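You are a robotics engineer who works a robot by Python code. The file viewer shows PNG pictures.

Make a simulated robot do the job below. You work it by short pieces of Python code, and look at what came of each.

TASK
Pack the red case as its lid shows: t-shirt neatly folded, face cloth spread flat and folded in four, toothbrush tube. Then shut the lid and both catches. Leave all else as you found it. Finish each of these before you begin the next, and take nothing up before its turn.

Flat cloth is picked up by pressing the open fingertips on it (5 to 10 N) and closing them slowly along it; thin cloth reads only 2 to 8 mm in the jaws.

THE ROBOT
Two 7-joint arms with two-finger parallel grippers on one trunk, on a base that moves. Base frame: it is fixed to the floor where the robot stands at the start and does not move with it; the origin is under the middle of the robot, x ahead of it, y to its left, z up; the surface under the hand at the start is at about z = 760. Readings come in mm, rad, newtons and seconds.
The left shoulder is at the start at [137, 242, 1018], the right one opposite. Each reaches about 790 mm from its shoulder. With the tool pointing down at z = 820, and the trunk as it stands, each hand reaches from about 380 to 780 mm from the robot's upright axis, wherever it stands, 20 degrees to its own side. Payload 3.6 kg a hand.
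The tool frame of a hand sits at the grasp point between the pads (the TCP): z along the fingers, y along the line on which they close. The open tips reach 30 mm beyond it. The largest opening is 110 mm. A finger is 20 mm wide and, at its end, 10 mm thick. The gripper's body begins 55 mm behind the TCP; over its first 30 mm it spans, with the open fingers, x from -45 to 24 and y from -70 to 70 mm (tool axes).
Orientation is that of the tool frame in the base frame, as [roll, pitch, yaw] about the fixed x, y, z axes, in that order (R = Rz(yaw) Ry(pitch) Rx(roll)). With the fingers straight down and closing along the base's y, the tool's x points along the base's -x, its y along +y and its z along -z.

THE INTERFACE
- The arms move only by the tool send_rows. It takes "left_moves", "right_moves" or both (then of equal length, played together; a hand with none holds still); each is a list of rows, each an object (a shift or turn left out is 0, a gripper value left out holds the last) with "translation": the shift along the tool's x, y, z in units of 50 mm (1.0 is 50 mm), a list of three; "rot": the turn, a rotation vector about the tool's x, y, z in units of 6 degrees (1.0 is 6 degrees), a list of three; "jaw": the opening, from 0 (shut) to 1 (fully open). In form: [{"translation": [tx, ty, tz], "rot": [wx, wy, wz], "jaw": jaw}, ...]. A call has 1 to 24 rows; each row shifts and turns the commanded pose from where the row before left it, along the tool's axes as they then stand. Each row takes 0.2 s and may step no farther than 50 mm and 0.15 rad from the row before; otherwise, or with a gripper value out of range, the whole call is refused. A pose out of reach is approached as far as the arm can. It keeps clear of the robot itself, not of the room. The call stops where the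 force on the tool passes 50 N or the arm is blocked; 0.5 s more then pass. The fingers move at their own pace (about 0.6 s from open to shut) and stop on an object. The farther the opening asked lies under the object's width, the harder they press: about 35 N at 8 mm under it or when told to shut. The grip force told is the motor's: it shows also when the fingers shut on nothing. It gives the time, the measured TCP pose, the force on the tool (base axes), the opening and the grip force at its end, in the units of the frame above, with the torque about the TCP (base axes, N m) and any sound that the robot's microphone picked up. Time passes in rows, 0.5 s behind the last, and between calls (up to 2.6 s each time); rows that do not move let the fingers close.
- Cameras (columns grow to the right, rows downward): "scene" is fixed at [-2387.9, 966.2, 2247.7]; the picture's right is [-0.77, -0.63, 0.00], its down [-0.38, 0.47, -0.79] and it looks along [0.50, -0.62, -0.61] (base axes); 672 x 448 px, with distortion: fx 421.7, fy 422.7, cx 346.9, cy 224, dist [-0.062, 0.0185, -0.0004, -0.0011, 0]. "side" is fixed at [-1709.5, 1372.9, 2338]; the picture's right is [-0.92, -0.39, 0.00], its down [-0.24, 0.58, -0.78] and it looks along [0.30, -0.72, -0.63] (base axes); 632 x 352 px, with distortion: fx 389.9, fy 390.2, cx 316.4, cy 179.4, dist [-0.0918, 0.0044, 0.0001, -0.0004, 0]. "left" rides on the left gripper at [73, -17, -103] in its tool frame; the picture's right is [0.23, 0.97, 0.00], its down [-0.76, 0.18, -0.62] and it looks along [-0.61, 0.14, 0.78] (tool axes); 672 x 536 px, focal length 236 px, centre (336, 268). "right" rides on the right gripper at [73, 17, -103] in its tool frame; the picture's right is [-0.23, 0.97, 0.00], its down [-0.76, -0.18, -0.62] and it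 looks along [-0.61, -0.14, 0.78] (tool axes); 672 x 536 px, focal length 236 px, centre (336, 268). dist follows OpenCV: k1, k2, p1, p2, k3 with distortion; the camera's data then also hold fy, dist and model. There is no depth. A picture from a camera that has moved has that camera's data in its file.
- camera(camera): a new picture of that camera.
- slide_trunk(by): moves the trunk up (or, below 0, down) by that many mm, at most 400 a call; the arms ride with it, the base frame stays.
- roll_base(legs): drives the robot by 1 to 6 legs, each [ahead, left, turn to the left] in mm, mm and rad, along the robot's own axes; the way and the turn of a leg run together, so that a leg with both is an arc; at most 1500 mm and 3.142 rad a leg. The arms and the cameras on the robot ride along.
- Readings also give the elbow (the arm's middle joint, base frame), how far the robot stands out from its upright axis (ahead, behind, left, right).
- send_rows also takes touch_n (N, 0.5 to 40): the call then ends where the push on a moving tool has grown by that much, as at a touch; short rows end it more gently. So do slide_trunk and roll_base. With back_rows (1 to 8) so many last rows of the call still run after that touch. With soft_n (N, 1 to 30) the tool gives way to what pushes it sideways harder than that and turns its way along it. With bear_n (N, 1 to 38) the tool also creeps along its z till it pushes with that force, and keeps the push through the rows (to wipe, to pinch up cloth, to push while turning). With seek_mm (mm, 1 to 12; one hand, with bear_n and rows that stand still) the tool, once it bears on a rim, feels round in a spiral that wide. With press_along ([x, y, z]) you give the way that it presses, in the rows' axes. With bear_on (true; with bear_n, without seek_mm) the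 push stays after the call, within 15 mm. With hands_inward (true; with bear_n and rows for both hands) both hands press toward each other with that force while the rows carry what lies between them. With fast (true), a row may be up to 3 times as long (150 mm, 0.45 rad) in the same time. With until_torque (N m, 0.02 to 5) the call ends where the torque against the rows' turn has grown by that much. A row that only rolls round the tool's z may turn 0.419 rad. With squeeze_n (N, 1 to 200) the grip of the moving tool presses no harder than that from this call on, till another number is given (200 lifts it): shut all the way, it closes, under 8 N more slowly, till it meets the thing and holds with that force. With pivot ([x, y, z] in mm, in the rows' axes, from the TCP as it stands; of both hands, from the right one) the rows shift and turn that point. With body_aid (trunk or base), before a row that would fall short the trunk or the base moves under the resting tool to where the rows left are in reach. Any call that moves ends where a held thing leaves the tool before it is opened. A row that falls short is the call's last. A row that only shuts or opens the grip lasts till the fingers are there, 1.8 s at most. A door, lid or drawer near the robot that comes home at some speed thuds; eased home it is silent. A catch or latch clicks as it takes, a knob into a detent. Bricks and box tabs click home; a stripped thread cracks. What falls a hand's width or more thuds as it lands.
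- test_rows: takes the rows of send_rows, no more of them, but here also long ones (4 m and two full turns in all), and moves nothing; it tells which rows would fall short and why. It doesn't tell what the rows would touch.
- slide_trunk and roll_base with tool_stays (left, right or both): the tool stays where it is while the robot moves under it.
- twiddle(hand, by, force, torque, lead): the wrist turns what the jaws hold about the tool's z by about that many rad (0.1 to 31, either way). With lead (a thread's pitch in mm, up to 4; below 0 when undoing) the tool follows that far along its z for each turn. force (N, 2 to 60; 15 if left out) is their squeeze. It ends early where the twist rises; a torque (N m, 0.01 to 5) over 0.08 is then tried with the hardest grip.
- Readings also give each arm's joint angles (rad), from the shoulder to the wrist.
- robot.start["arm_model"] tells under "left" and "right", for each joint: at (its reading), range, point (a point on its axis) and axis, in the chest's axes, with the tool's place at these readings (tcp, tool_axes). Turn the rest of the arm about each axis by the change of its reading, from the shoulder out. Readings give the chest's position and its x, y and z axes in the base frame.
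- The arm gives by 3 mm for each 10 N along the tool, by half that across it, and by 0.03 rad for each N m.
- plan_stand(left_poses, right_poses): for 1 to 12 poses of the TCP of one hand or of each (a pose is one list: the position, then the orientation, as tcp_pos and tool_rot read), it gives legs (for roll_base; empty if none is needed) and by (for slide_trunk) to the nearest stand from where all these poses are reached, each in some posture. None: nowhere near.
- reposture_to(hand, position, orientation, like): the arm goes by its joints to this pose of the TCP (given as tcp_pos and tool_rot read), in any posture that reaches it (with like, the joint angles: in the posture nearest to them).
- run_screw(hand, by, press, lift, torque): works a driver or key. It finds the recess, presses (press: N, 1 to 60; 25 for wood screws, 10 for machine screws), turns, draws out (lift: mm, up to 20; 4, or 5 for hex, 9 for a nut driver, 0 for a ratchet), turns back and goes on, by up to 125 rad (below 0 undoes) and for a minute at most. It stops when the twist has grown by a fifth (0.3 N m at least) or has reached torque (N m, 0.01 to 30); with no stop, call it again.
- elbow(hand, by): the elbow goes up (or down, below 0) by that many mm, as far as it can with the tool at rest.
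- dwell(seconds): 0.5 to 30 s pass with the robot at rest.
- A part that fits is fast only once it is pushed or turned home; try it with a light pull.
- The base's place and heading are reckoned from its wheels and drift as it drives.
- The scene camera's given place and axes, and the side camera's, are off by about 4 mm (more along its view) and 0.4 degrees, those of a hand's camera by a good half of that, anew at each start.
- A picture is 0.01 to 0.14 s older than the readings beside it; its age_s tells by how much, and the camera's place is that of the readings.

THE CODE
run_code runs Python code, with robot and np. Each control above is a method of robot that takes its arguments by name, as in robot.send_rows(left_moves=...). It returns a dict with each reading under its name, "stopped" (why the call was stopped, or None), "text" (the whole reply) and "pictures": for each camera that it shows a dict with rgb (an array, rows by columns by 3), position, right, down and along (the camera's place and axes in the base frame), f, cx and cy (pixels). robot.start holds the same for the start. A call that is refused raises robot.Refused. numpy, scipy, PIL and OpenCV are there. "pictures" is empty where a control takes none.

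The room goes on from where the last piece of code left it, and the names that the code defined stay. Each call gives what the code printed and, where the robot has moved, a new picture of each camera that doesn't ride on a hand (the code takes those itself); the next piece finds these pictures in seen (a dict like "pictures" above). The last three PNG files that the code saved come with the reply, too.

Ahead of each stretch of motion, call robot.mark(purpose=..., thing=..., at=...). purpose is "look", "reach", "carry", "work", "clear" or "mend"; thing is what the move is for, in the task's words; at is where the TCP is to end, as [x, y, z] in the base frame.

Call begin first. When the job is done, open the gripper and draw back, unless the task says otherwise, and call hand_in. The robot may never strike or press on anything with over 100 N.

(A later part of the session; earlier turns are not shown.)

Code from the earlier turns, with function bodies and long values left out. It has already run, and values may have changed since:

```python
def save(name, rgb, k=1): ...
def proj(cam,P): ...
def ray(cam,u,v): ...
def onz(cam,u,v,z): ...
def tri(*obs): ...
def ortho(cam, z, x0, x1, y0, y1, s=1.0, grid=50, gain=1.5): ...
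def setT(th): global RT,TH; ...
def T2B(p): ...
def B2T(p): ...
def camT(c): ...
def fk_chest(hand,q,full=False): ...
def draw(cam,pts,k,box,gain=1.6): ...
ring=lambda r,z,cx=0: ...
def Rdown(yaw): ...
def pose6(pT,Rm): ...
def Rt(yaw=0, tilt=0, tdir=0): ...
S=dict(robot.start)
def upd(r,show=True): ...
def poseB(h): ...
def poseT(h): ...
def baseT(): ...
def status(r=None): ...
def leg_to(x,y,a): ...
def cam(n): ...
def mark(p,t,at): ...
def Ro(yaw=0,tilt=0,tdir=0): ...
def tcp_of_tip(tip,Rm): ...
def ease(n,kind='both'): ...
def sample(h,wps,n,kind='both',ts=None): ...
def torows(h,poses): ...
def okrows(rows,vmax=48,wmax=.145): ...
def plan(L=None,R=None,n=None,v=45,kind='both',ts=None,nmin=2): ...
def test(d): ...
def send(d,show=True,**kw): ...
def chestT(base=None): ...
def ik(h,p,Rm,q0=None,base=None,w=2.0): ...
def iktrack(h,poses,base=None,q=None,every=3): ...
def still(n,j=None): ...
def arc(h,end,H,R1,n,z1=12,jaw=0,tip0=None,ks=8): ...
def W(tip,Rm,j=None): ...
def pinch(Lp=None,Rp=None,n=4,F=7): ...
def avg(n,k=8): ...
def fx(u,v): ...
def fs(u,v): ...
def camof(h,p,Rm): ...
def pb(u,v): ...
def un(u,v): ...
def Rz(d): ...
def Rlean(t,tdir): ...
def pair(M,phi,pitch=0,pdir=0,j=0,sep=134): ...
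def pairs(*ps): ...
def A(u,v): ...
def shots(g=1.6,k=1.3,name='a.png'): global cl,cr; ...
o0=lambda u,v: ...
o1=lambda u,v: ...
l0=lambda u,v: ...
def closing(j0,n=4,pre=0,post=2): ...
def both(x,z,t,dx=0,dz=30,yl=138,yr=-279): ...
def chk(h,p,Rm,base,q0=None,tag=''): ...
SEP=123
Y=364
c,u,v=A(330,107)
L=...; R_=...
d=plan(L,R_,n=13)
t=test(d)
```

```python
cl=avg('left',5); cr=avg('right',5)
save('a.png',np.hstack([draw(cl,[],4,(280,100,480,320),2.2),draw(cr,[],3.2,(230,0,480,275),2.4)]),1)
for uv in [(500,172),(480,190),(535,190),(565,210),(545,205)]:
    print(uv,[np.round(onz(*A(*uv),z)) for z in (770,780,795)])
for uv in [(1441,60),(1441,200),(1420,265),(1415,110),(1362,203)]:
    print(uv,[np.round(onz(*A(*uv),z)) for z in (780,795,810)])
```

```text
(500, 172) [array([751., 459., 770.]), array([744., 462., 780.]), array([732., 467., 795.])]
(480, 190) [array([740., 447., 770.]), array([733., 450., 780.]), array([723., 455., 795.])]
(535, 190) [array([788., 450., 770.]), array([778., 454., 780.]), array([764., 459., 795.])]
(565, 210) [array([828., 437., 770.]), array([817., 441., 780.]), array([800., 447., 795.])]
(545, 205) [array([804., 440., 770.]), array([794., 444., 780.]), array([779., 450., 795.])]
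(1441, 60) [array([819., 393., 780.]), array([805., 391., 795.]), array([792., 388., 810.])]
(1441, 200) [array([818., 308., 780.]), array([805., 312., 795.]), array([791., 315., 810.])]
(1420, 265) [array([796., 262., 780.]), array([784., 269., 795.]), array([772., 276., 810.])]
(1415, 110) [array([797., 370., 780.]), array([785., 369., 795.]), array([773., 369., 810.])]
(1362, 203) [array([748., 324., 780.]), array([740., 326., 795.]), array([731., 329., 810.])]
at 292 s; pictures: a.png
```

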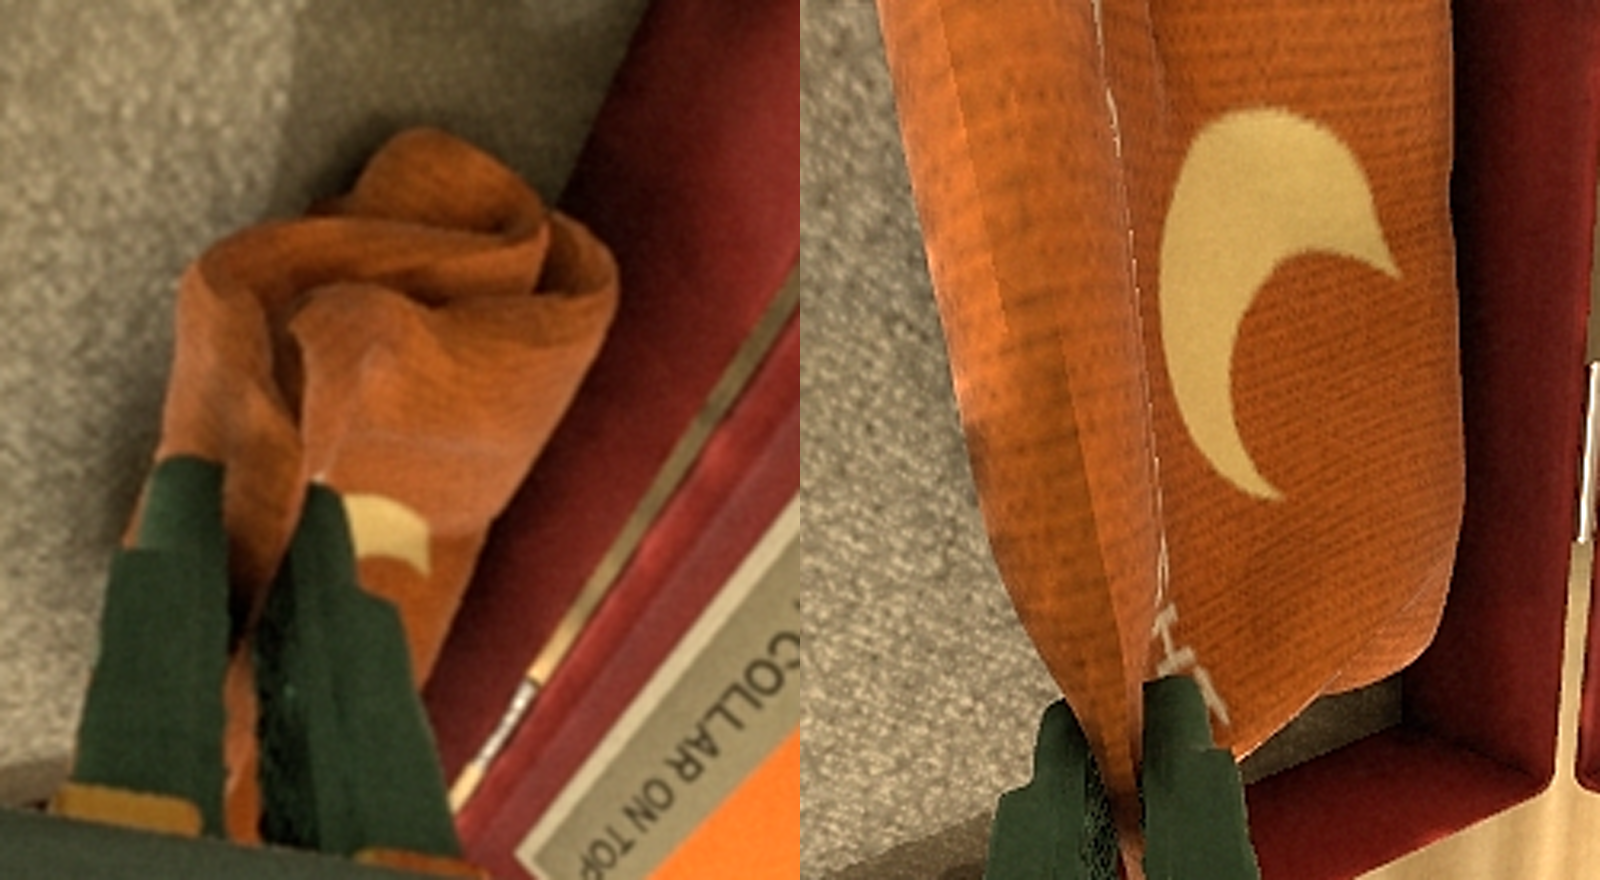

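```python
mark('mend','t-shirt (collar end rolled under)',[785,Y+62,1030])
L,R_=pairs(pair([715,Y,925],90,27,0,sep=SEP),pair([765,Y,985],90,30,0,sep=SEP),pair([800,Y,1004],90,32,0,sep=SEP))
d=plan(L,R_,n=8)
t=test(d)
if 'every row' in t['text']:
    send(d); shots(2.0,1.3,'a.png'); cl1,cr1=cl,cr
    sd=avg('side',6); save('b.png',draw(sd,[],8,(20,70,140,190),2.0),1)
```

```text
8 rows: every row is in reach
left joints allow a turn about the tool's z of: [4.363, -1.745]|right joints allow a turn about the tool's z of: [4.189, -2.094]
left T [ 786.2  428.6 1028.6] z [ 0.52 -0.12 -0.84] y [0.85 0.01 0.53] F [-0.2  1.6 -1.5] w 7.0 g 23.0 q [ 2.12  0.15 -1.36  0.67 -2.12  1.59  1.34]
right T [ 782.2  298.4 1029.5] z [ 0.53  0.13 -0.84] y [0.85 0.   0.53] F [-0.2  0.3 -0.3] w 7.5 g 26.0 q [ 2.27  0.   -1.69  0.83 -2.14  1.63 -0.99]
base [ 64.896 132.414   0.265] chest [ 172.7  160.9 1029.9] t 294.3
at 295 s; pictures: scene, side, a.png, b.png
```

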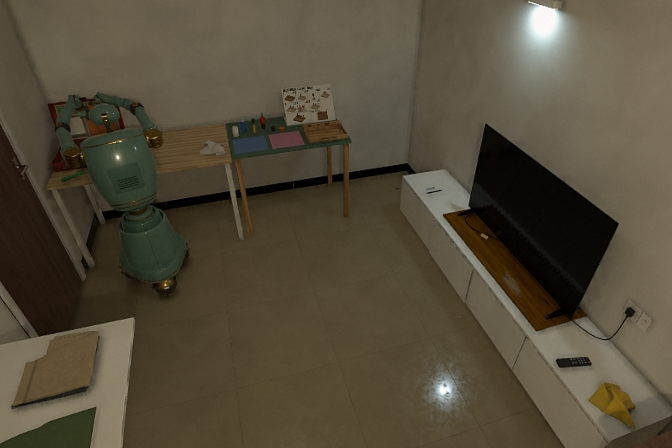

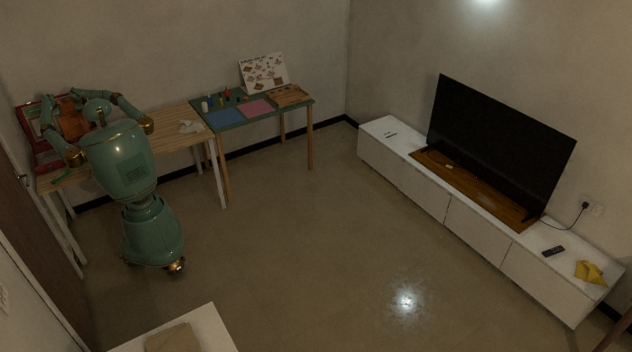

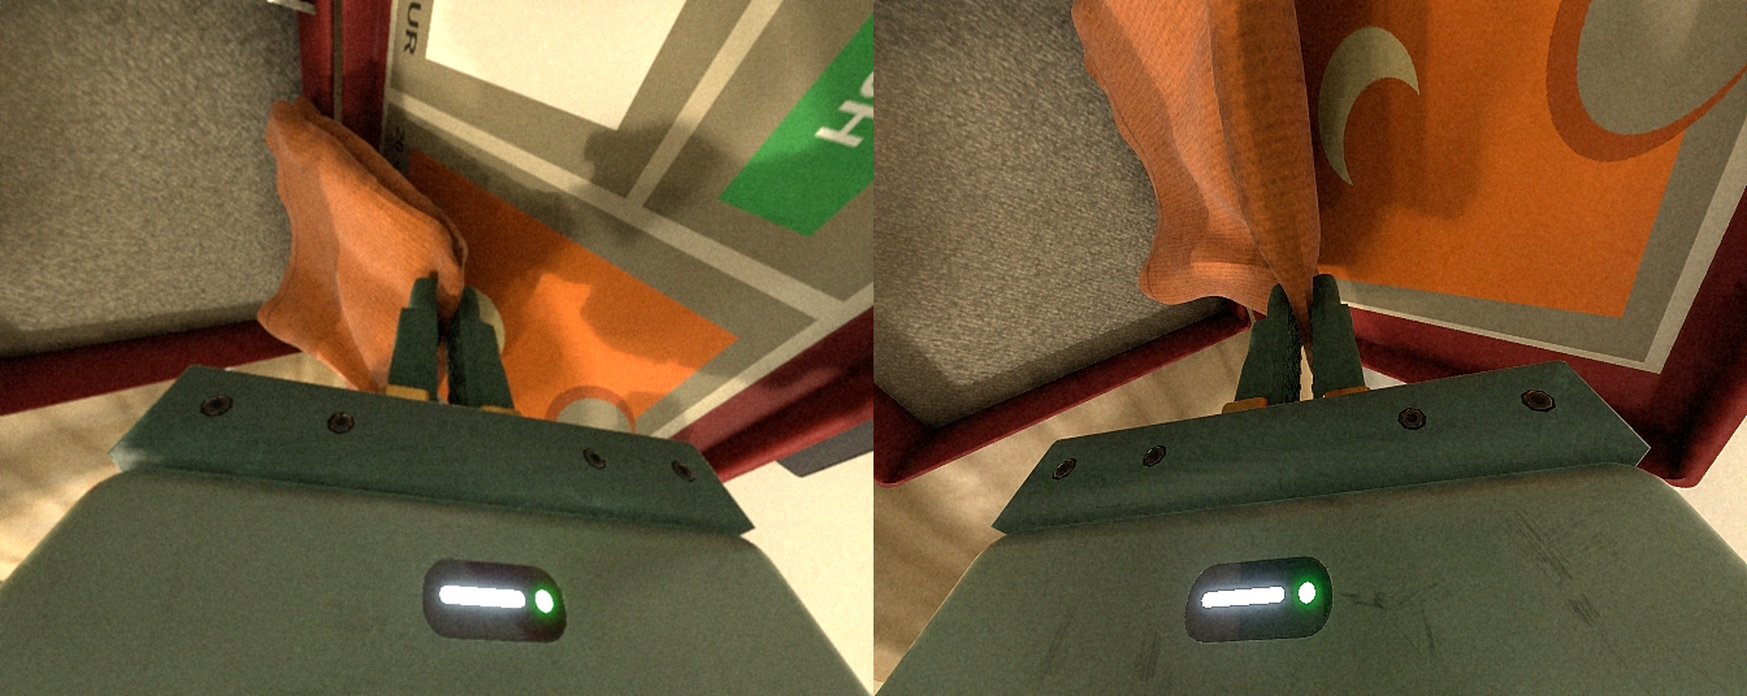

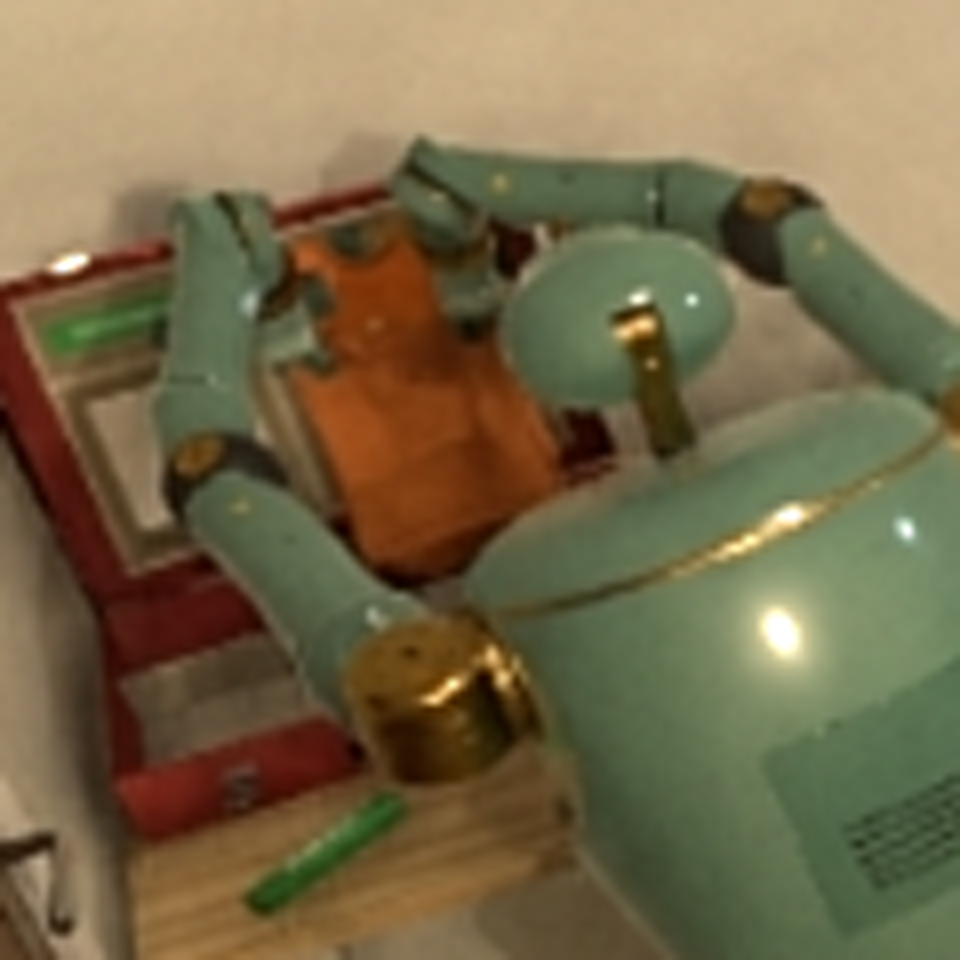

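```python
cl=avg('left',5); cr=avg('right',5)
save('a.png',np.hstack([draw(cl,[],4,(180,50,380,310),2.4),draw(cr,[],4,(130,0,350,260),2.6)]),1)
for a,b in [((258,318),(1140,293)),((292,250),(1157,210)),((265,140),(1075,15))]:
    print(tri(A(*a),A(*b)))
for uv in [(300,97),(278,102)]:
    print(uv,[np.round(onz(*A(*uv),z)) for z in (785,800,815,830)])
```

```text
(array([726.13783612, 303.29852451, 858.52587855]), [3.3497946787394954, 3.3497946787394293])
(array([765.18551292, 354.49581114, 834.85196118]), [2.591381167630383, 2.591381167630328])
(array([756.66671349, 450.77519602, 879.90407299]), [4.5314449111116195, 4.531444911111637])
(300, 97) [array([794., 456., 785.]), array([791., 459., 800.]), array([787., 461., 815.]), array([784., 464., 830.])]
(278, 102) [array([778., 450., 785.]), array([775., 453., 800.]), array([772., 456., 815.]), array([770., 459., 830.])]
at 295 s; pictures: a.png
```

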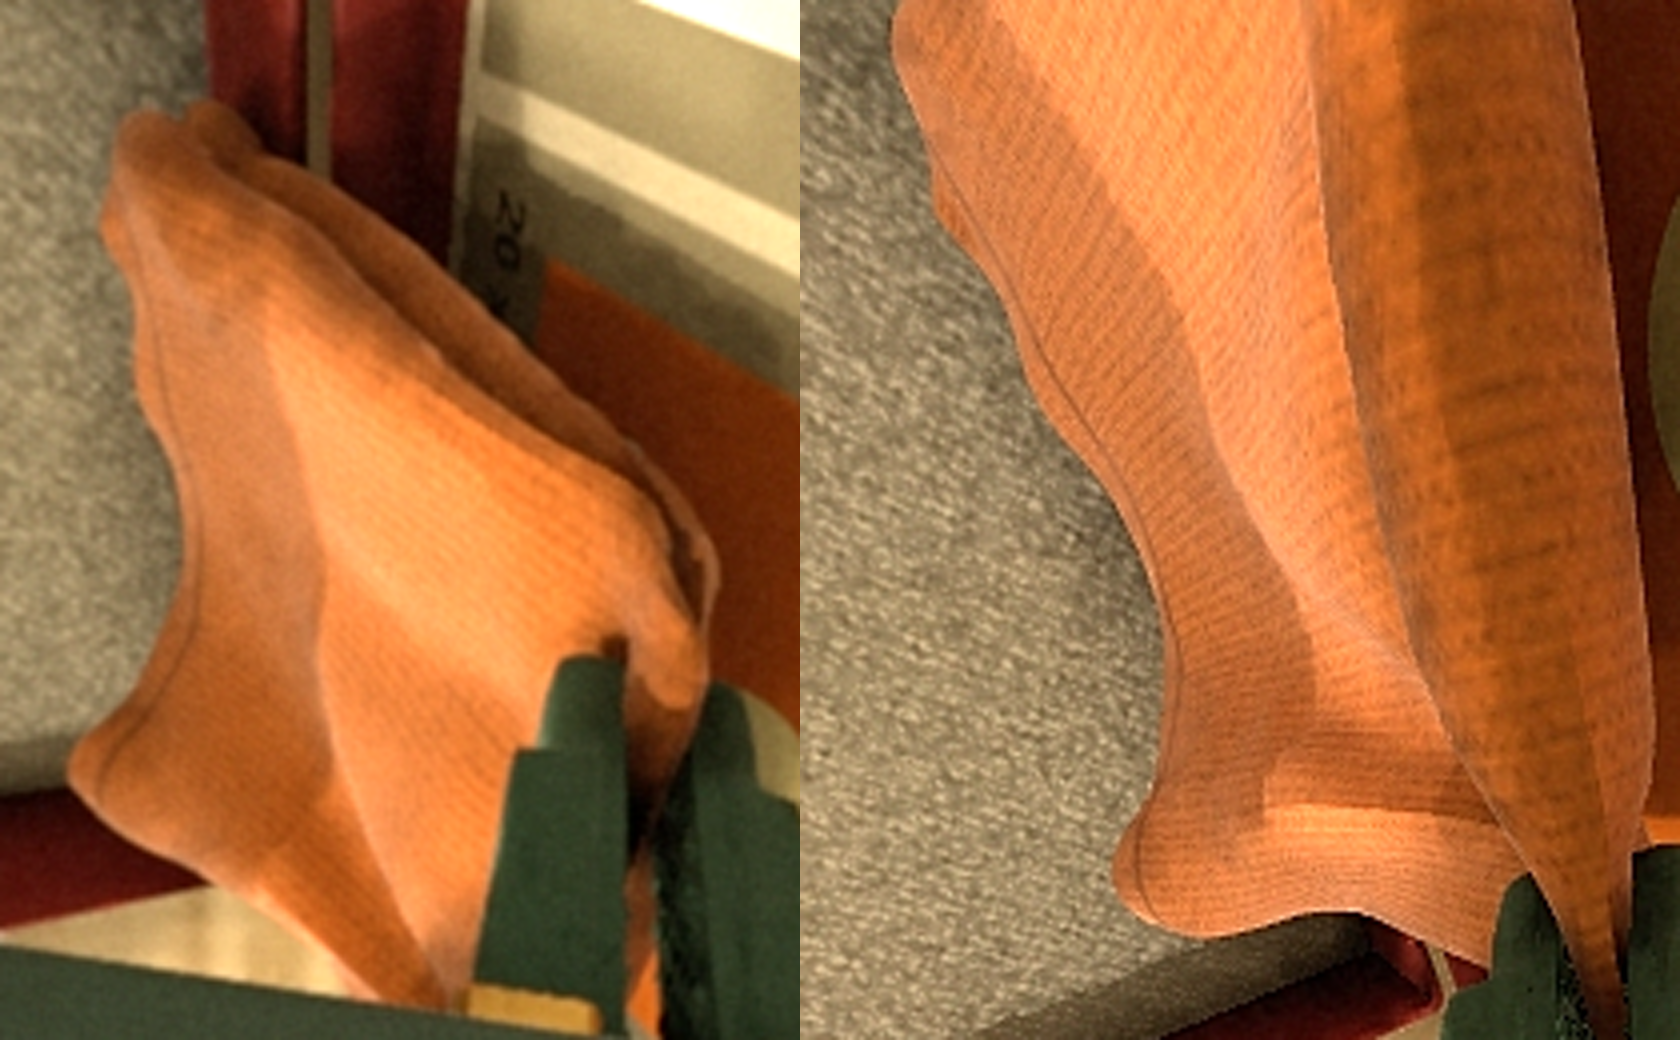

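```python
mark('carry','t-shirt',[705,Y+62,980])
L,R_=pairs(pair([812,Y,989],90,34,0,sep=SEP),pair([800,Y,978],90,34,0,sep=SEP),pair([765,Y,970],90,32,0,sep=SEP),pair([722,Y,955],90,28,0,sep=SEP))
d=plan(L,R_,n=9)
t=test(d)
if 'every row' in t['text']:
    send(d); shots(2.2,1.3,'a.png')
    cl=avg('left',5); cr=avg('right',5)
    save('b.png',np.hstack([draw(cl,[],4,(220,60,420,320),2.4),draw(cr,[],4,(180,0,400,260),2.6)]),1)
```

```text
9 rows: every row is in reach
left joints allow a turn about the tool's z of: [4.712, -1.745]|right joints allow a turn about the tool's z of: [4.014, -2.443]
left T [710.3 430.5 981.9] z [ 0.47 -0.12 -0.88] y [ 0.88 -0.    0.47] F [ 0.2  1.2 -0.7] w 7.0 g 23.5 q [ 2.04  0.46 -1.38  1.31 -2.17  1.64  1.63]
right T [705.9 299.7 981. ] z [ 0.47  0.12 -0.87] y [ 0.88 -0.    0.48] F [-0.   0.2  0.2] w 7.5 g 26.0 q [ 2.25  0.14 -1.68  1.29 -2.2   1.69 -0.67]
base [ 64.896 132.414   0.265] chest [ 172.9  161.1 1028.9] t 297.7
at 298 s; pictures: scene, side, a.png, b.png
```

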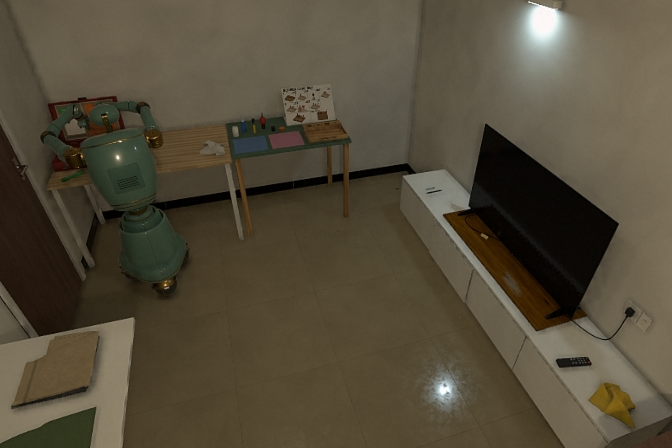

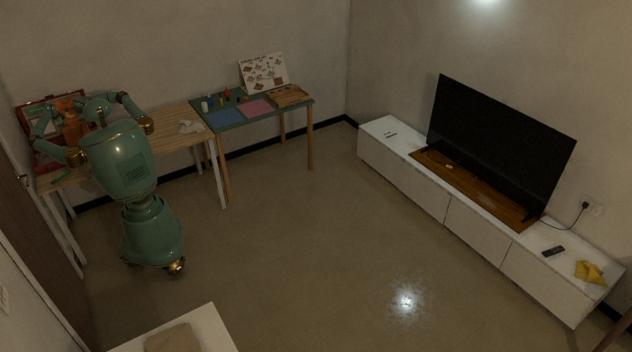

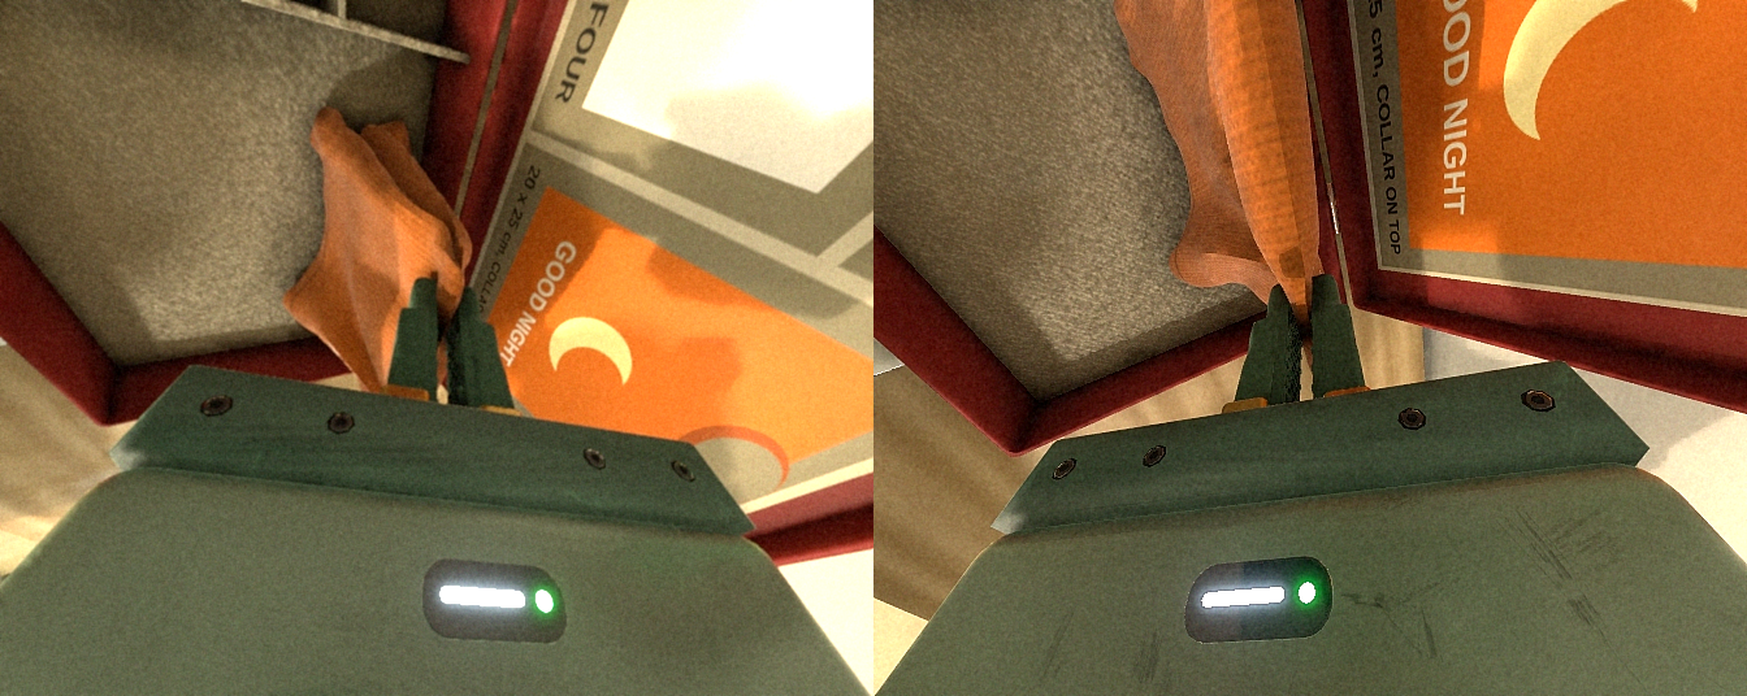

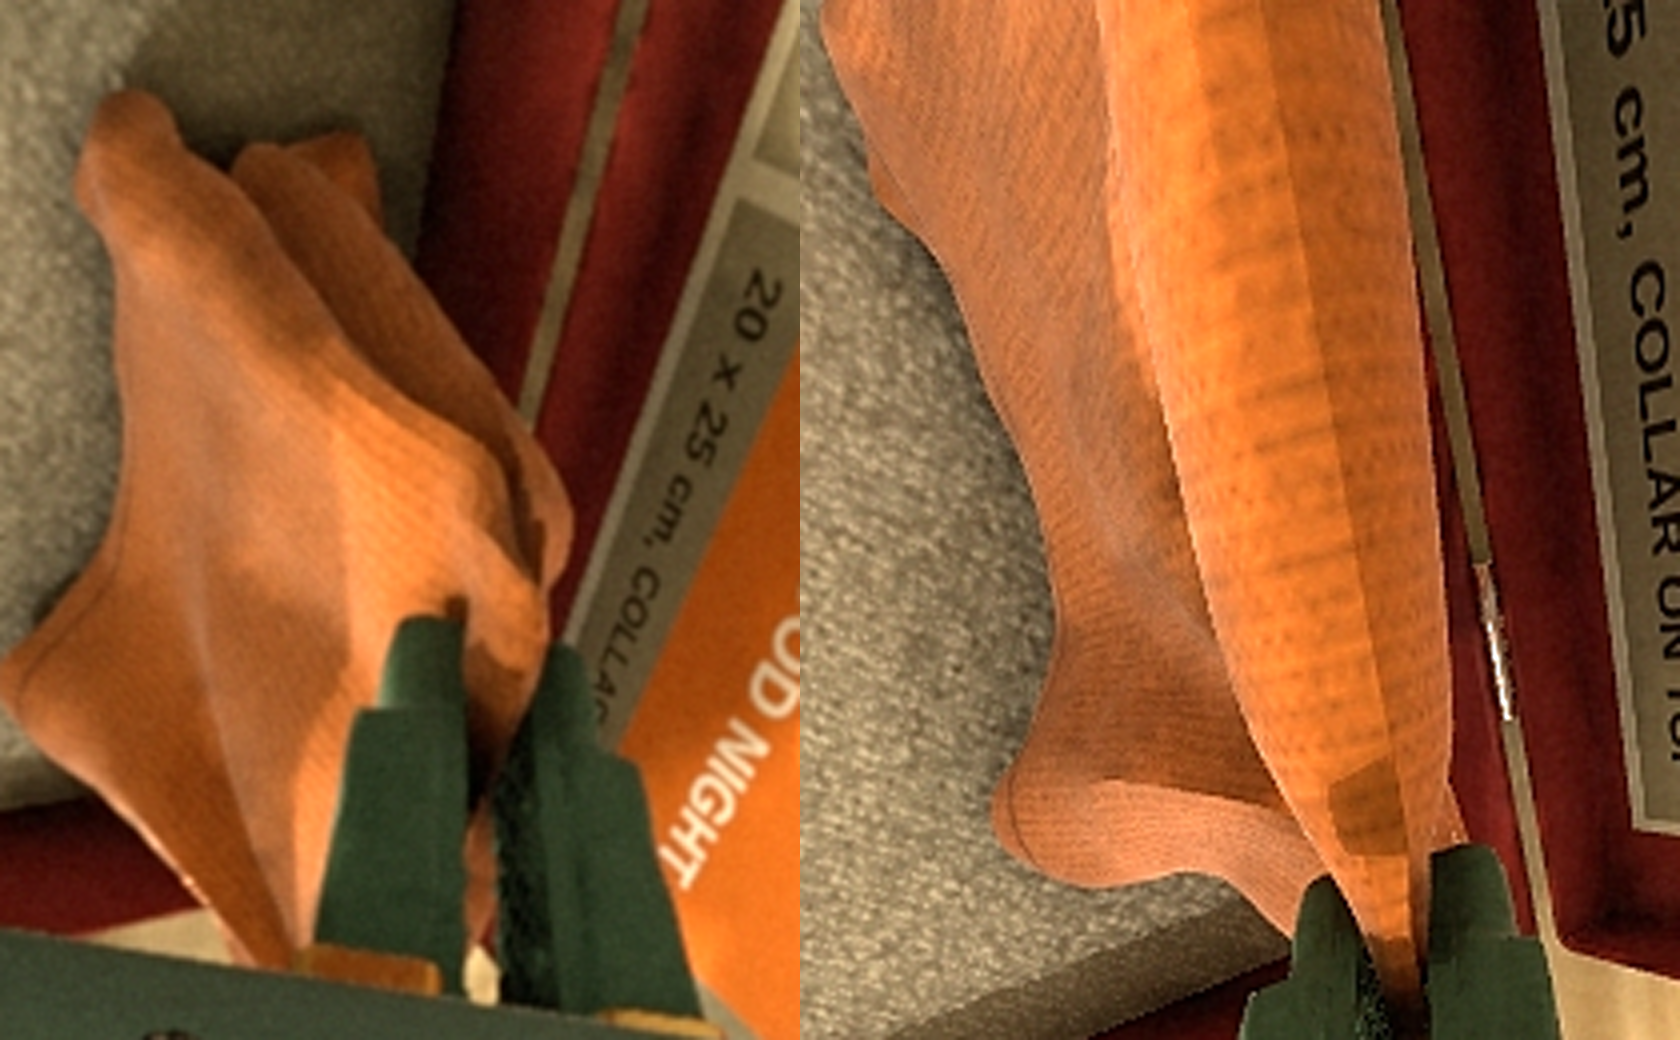

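```python
for uv in [(403,122),(408,145),(365,126),(327,107),(311,135)]:
    print(uv,[np.round(onz(*A(*uv),z)) for z in (770,780,795)])
for a,b in [((284,303),(1171,268)),((320,255),(1191,205))]:
    print(tri(A(*a),A(*b)))
print(np.round(onz(*A(428,110),768)))
```

```text
(403, 122) [array([777., 458., 770.]), array([773., 460., 780.]), array([766., 463., 795.])]
(408, 145) [array([785., 442., 770.]), array([780., 445., 780.]), array([773., 448., 795.])]
(365, 126) [array([746., 451., 770.]), array([742., 454., 780.]), array([737., 457., 795.])]
(327, 107) [array([716., 460., 770.]), array([714., 461., 780.]), array([711., 464., 795.])]
(311, 135) [array([704., 440., 770.]), array([702., 443., 780.]), array([700., 447., 795.])]
(array([665.17638214, 313.60469994, 808.75413088]), [0.33343804144456524, 0.3334380414441422])
(array([701.28435581, 352.30755887, 793.71155096]), [0.3691910462336725, 0.3691910462336084])
[799. 469. 768.]
at 298 s; pictures: none, as the robot has not moved
```

```python
for M,p in [([600,Y,820],16),([560,Y,790],8),([560,Y,790],14)]:
    a,b=pair(M,90,p,0,sep=SEP); chk('left',a[0],a[1],None,tag=p); chk('right',b[0],b[1],None,tag=p)
mark('carry','t-shirt',[615,Y+62,870])
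L,R_=pairs(pair([764,Y,948],90,32,0,sep=SEP),pair([762,Y,932],90,32,0,sep=SEP),pair([722,Y,919],90,29,0,sep=SEP),pair([672,Y,890],90,24,0,sep=SEP),pair([622,Y,842],90,18,0,sep=SEP))
d=plan(L,R_,n=12)
t=test(d)
if 'every row' in t['text']:
    send(d); shots(2.2,1.3,'a.png')
    print(np.round(B2T(np.array(S['left_elbow']))))
    save('b.png',np.hstack([ortho(cl,785,480,850,200,550,2,gain=2),ortho(cr,785,480,850,200,550,2,gain=2)]),1)
```

```text
16 left [594. 429. 849.] err 0 0.00 [ 1.87  0.72 -1.51  1.8  -2.18  1.6   1.91] margin 0.68 elbow [ 324.  643. 1017.]
16 right [590. 299. 849.] err 0 0.00 [ 2.1   0.17 -1.78  1.68 -2.15  1.56 -0.24] margin 0.57 elbow [ 557.   -9. 1079.]
8 left [558. 429. 819.] err 0 0.00 [ 1.84  0.74 -1.55  1.85 -2.14  1.66  1.91] margin 0.66 elbow [ 318.  647. 1008.]
8 right [554. 299. 819.] err 0 0.00 [ 2.01  0.17 -1.75  1.71 -2.11  1.56 -0.22] margin 0.57 elbow [ 560.   -8. 1052.]
14 left [555. 429. 819.] err 0 0.00 [ 1.84  0.79 -1.56  1.95 -2.19  1.55  2.  ] margin 0.57 elbow [ 305.  657. 1008.]
14 right [551. 299. 819.] err 0 0.00 [ 2.04  0.15 -1.78  1.77 -2.21  1.57 -0.12] margin 0.55 elbow [ 558.   -3. 1060.]
12 rows: every row is in reach
left joints allow a turn about the tool's z of: [4.887, -1.571]|right joints allow a turn about the tool's z of: [3.665, -2.793]
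left T [614.7 428.9 869.9] z [ 0.31 -0.12 -0.94] y [ 0.95 -0.    0.31] F [ 0.4  0.5 -1. ] w 7.0 g 24.0 q [ 1.86  0.68 -1.43  1.74 -2.22  1.65  1.85]
right T [610.5 297.9 871.3] z [ 0.3   0.13 -0.95] y [0.95 0.   0.3 ] F [0.4 0.5 0.1] w 7.5 g 26.1 q [ 2.08  0.19 -1.7   1.63 -2.22  1.66 -0.35]
base [ 64.896 132.414   0.265] chest [ 172.9  161.2 1028.9] t 301.3
[ 334.  635. 1016.]
at 302 s; pictures: scene, side, a.png, b.png
```

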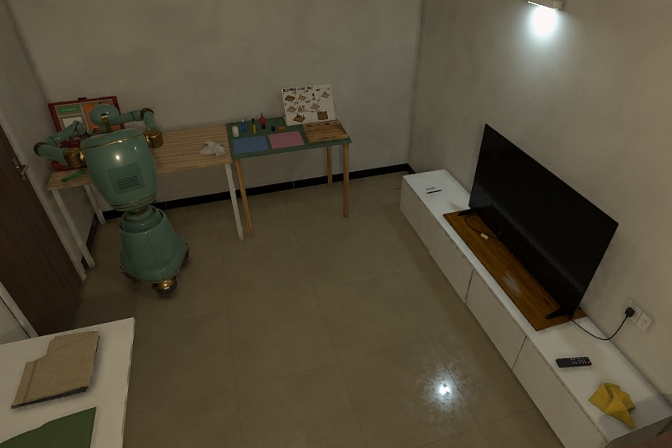

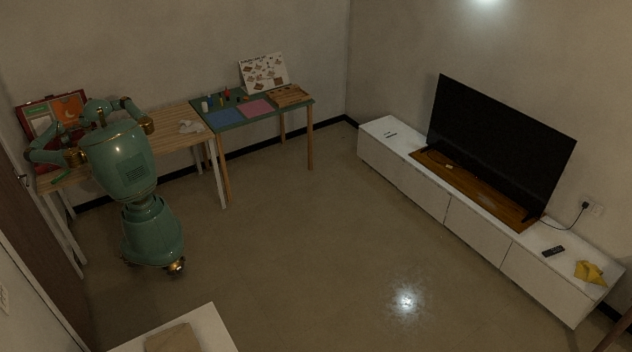

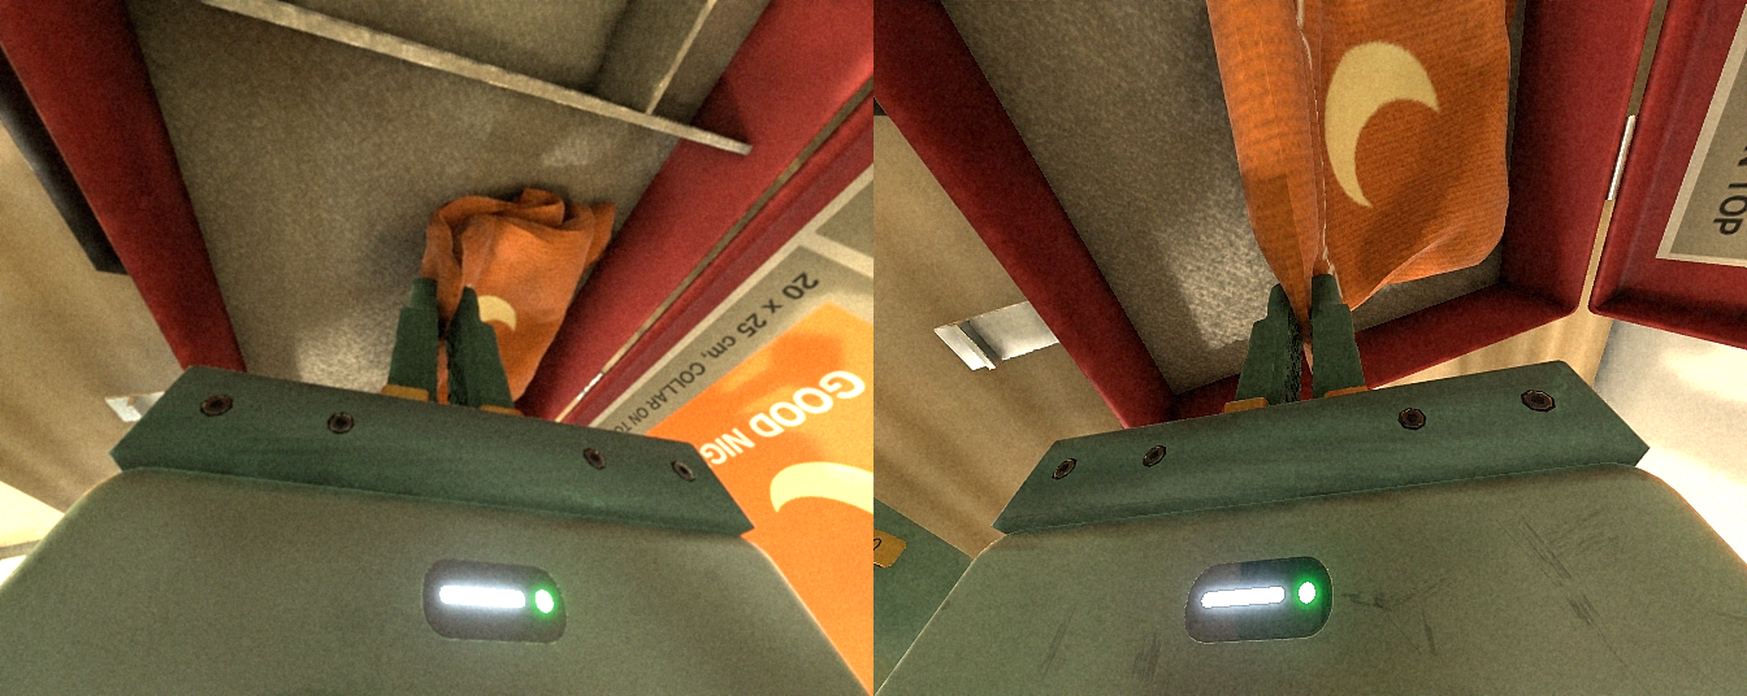

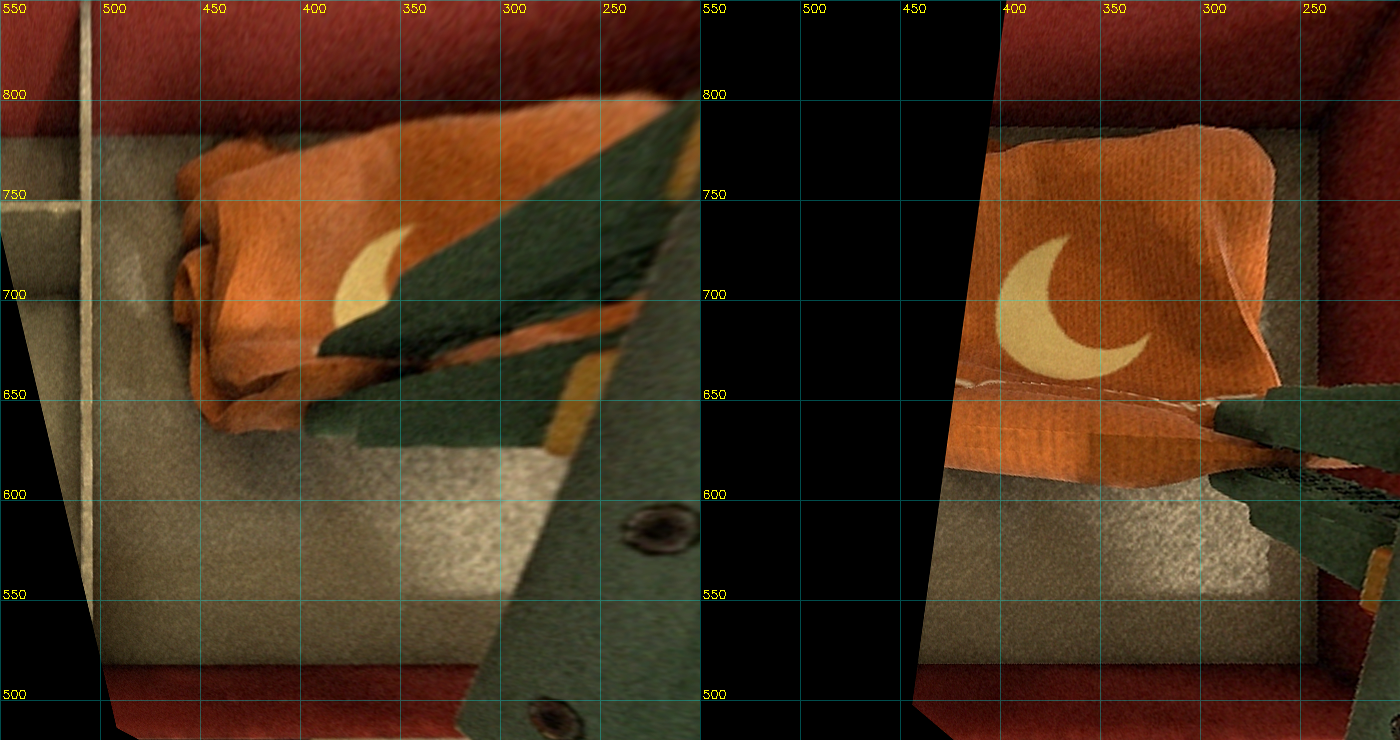

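```python
mark('carry','t-shirt',[558,Y+64,820])
L,R_=pairs(pair([588,Y,812],90,12,0,sep=SEP),pair([562,Y,795],90,6,0,sep=SEP))
d=plan(L,R_,n=6)
t=test(d)
if 'every row' in t['text']:
    send(d); shots(2.2,1.3,'a.png')
    print(np.round(B2T(np.array(S['left_elbow']))))
    save('b.png',np.hstack([ortho(cl,785,480,850,200,550,2,gain=2),ortho(cr,785,480,850,200,550,2,gain=2)]),1)
```

```text
6 rows: every row is in reach
left joints allow a turn about the tool's z of: [4.887, -1.571]|right joints allow a turn about the tool's z of: [3.665, -2.793]
left T [560.6 429.4 825.1] z [ 0.1  -0.12 -0.99] y [0.99 0.   0.1 ] F [ 0.4  0.5 -0.1] w 7.0 g 23.4 q [ 1.8   0.72 -1.48  1.81 -2.16  1.74  1.85]
right T [556.7 298.7 823.9] z [ 0.1   0.12 -0.99] y [0.99 0.   0.1 ] F [0.1 0.3 0.6] w 7.5 g 25.7 q [ 1.94  0.18 -1.65  1.67 -2.17  1.67 -0.31]
base [ 64.896 132.414   0.265] chest [ 172.6  160.9 1030. ] t 303.5
[ 322.  642. 1003.]
at 304 s; pictures: scene, side, a.png, b.png
```

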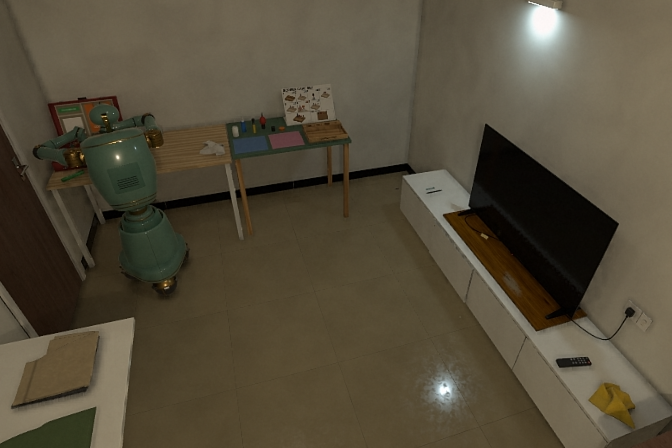

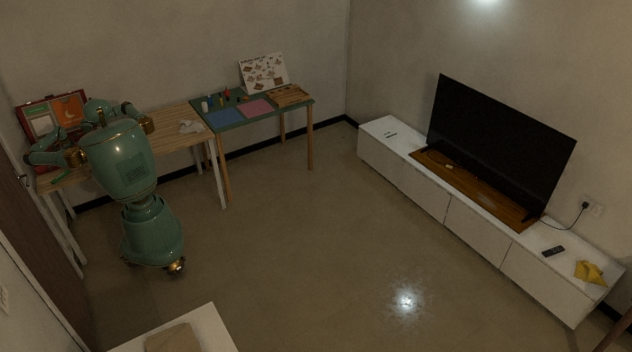

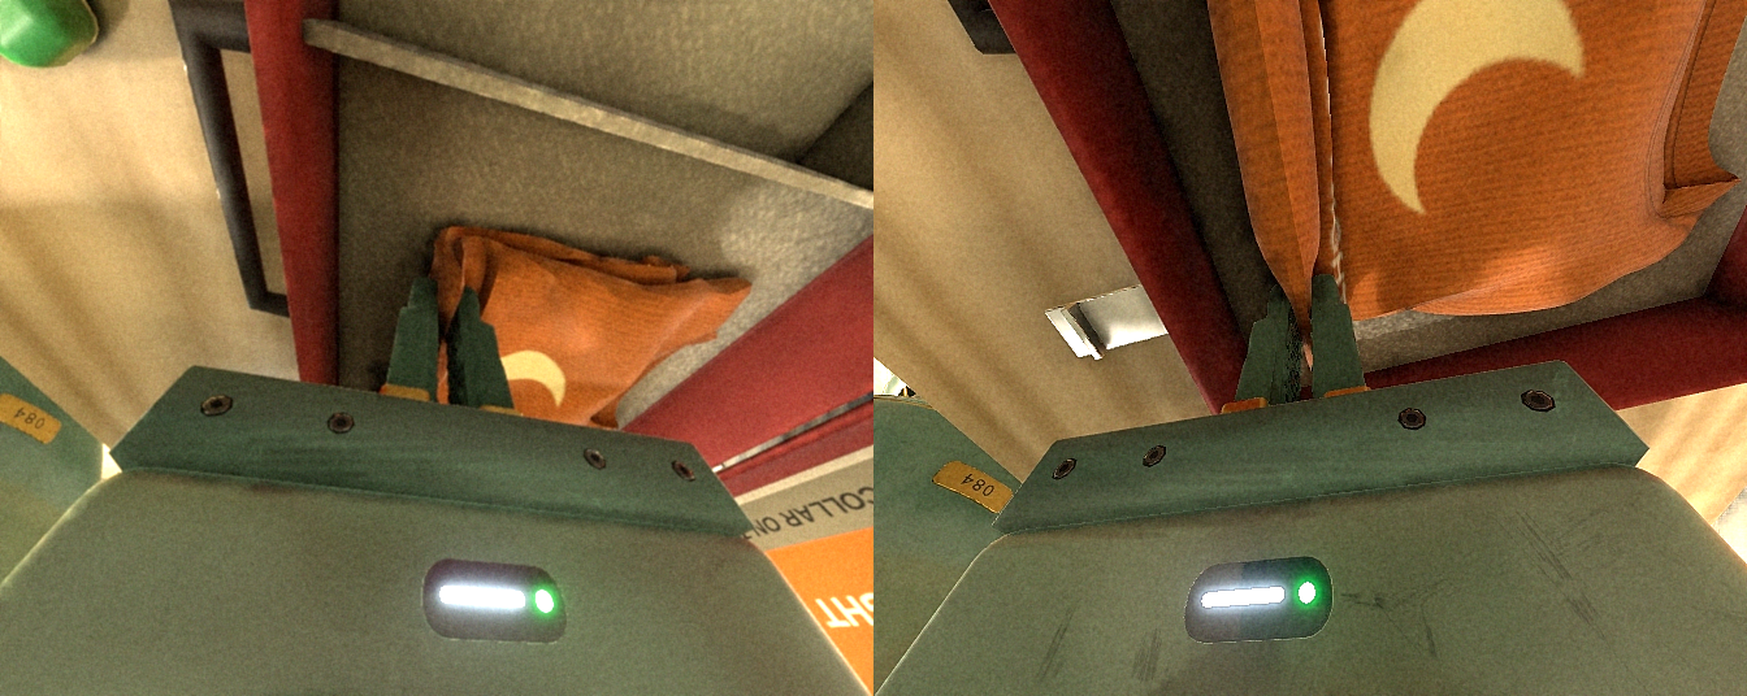

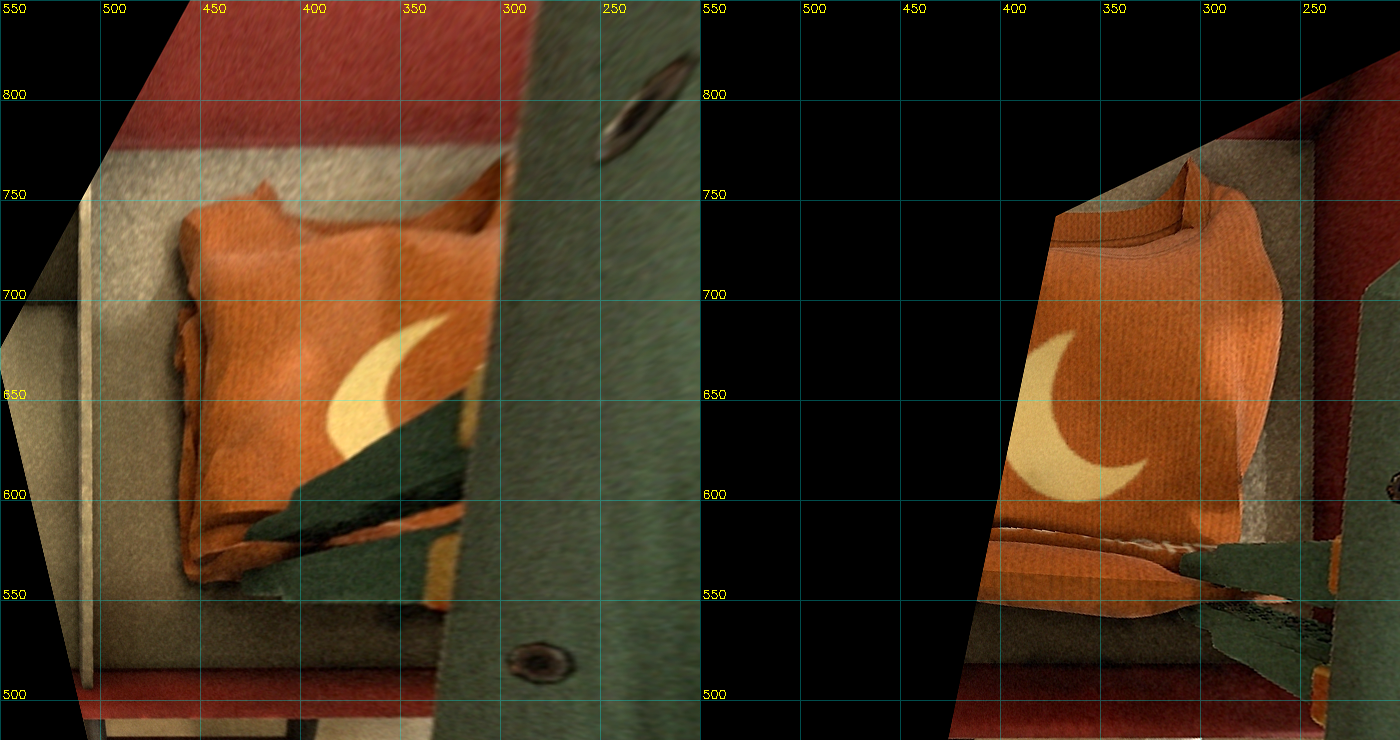

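```python
cl=avg('left',5); cr=avg('right',5)
save('a.png',np.hstack([draw(cl,[],3.3,(320,150,600,350),2.2),draw(cr,[],2.64,(372,0,672,250),2.4)]),1)
for a,b in [((561,404),(1583,77))]:
    print(tri(A(*a),A(*b)))
for uv in [(751,284),(714,338),(690,270),(650,257)]:
    print(uv,[np.round(onz(*A(*uv),z)) for z in (770,780,795)])
for uv in [(1740,181),(1690,232),(1665,205),(1560,305),(1423,213)]:
    print(uv,[np.round(onz(*A(*uv),z)) for z in (770,780,795,810)])
```

```text
(array([665.49580984, 362.00684394, 808.00454306]), [0.26019532186672334, 0.2601953218664886])
(751, 284) [array([763., 452., 770.]), array([748., 456., 780.]), array([724., 463., 795.])]
(714, 338) [array([783., 407., 770.]), array([766., 414., 780.]), array([741., 425., 795.])]
(690, 270) [array([714., 453., 770.]), array([702., 457., 780.]), array([683., 464., 795.])]
(650, 257) [array([683., 456., 770.]), array([673., 460., 780.]), array([657., 466., 795.])]
(1740, 181) [array([792., 300., 770.]), array([778., 303., 780.]), array([757., 309., 795.]), array([736., 314., 810.])]
(1690, 232) [array([775., 278., 770.]), array([763., 283., 780.]), array([743., 290., 795.]), array([724., 297., 810.])]
(1665, 205) [array([755., 297., 770.]), array([743., 301., 780.]), array([726., 306., 795.]), array([708., 312., 810.])]
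(1560, 305) [array([708., 250., 770.]), array([700., 256., 780.]), array([686., 266., 795.]), array([673., 276., 810.])]
(1423, 213) [array([625., 324., 770.]), array([621., 326., 780.]), array([616., 329., 795.]), array([610., 333., 810.])]
at 305 s; pictures: a.png
```

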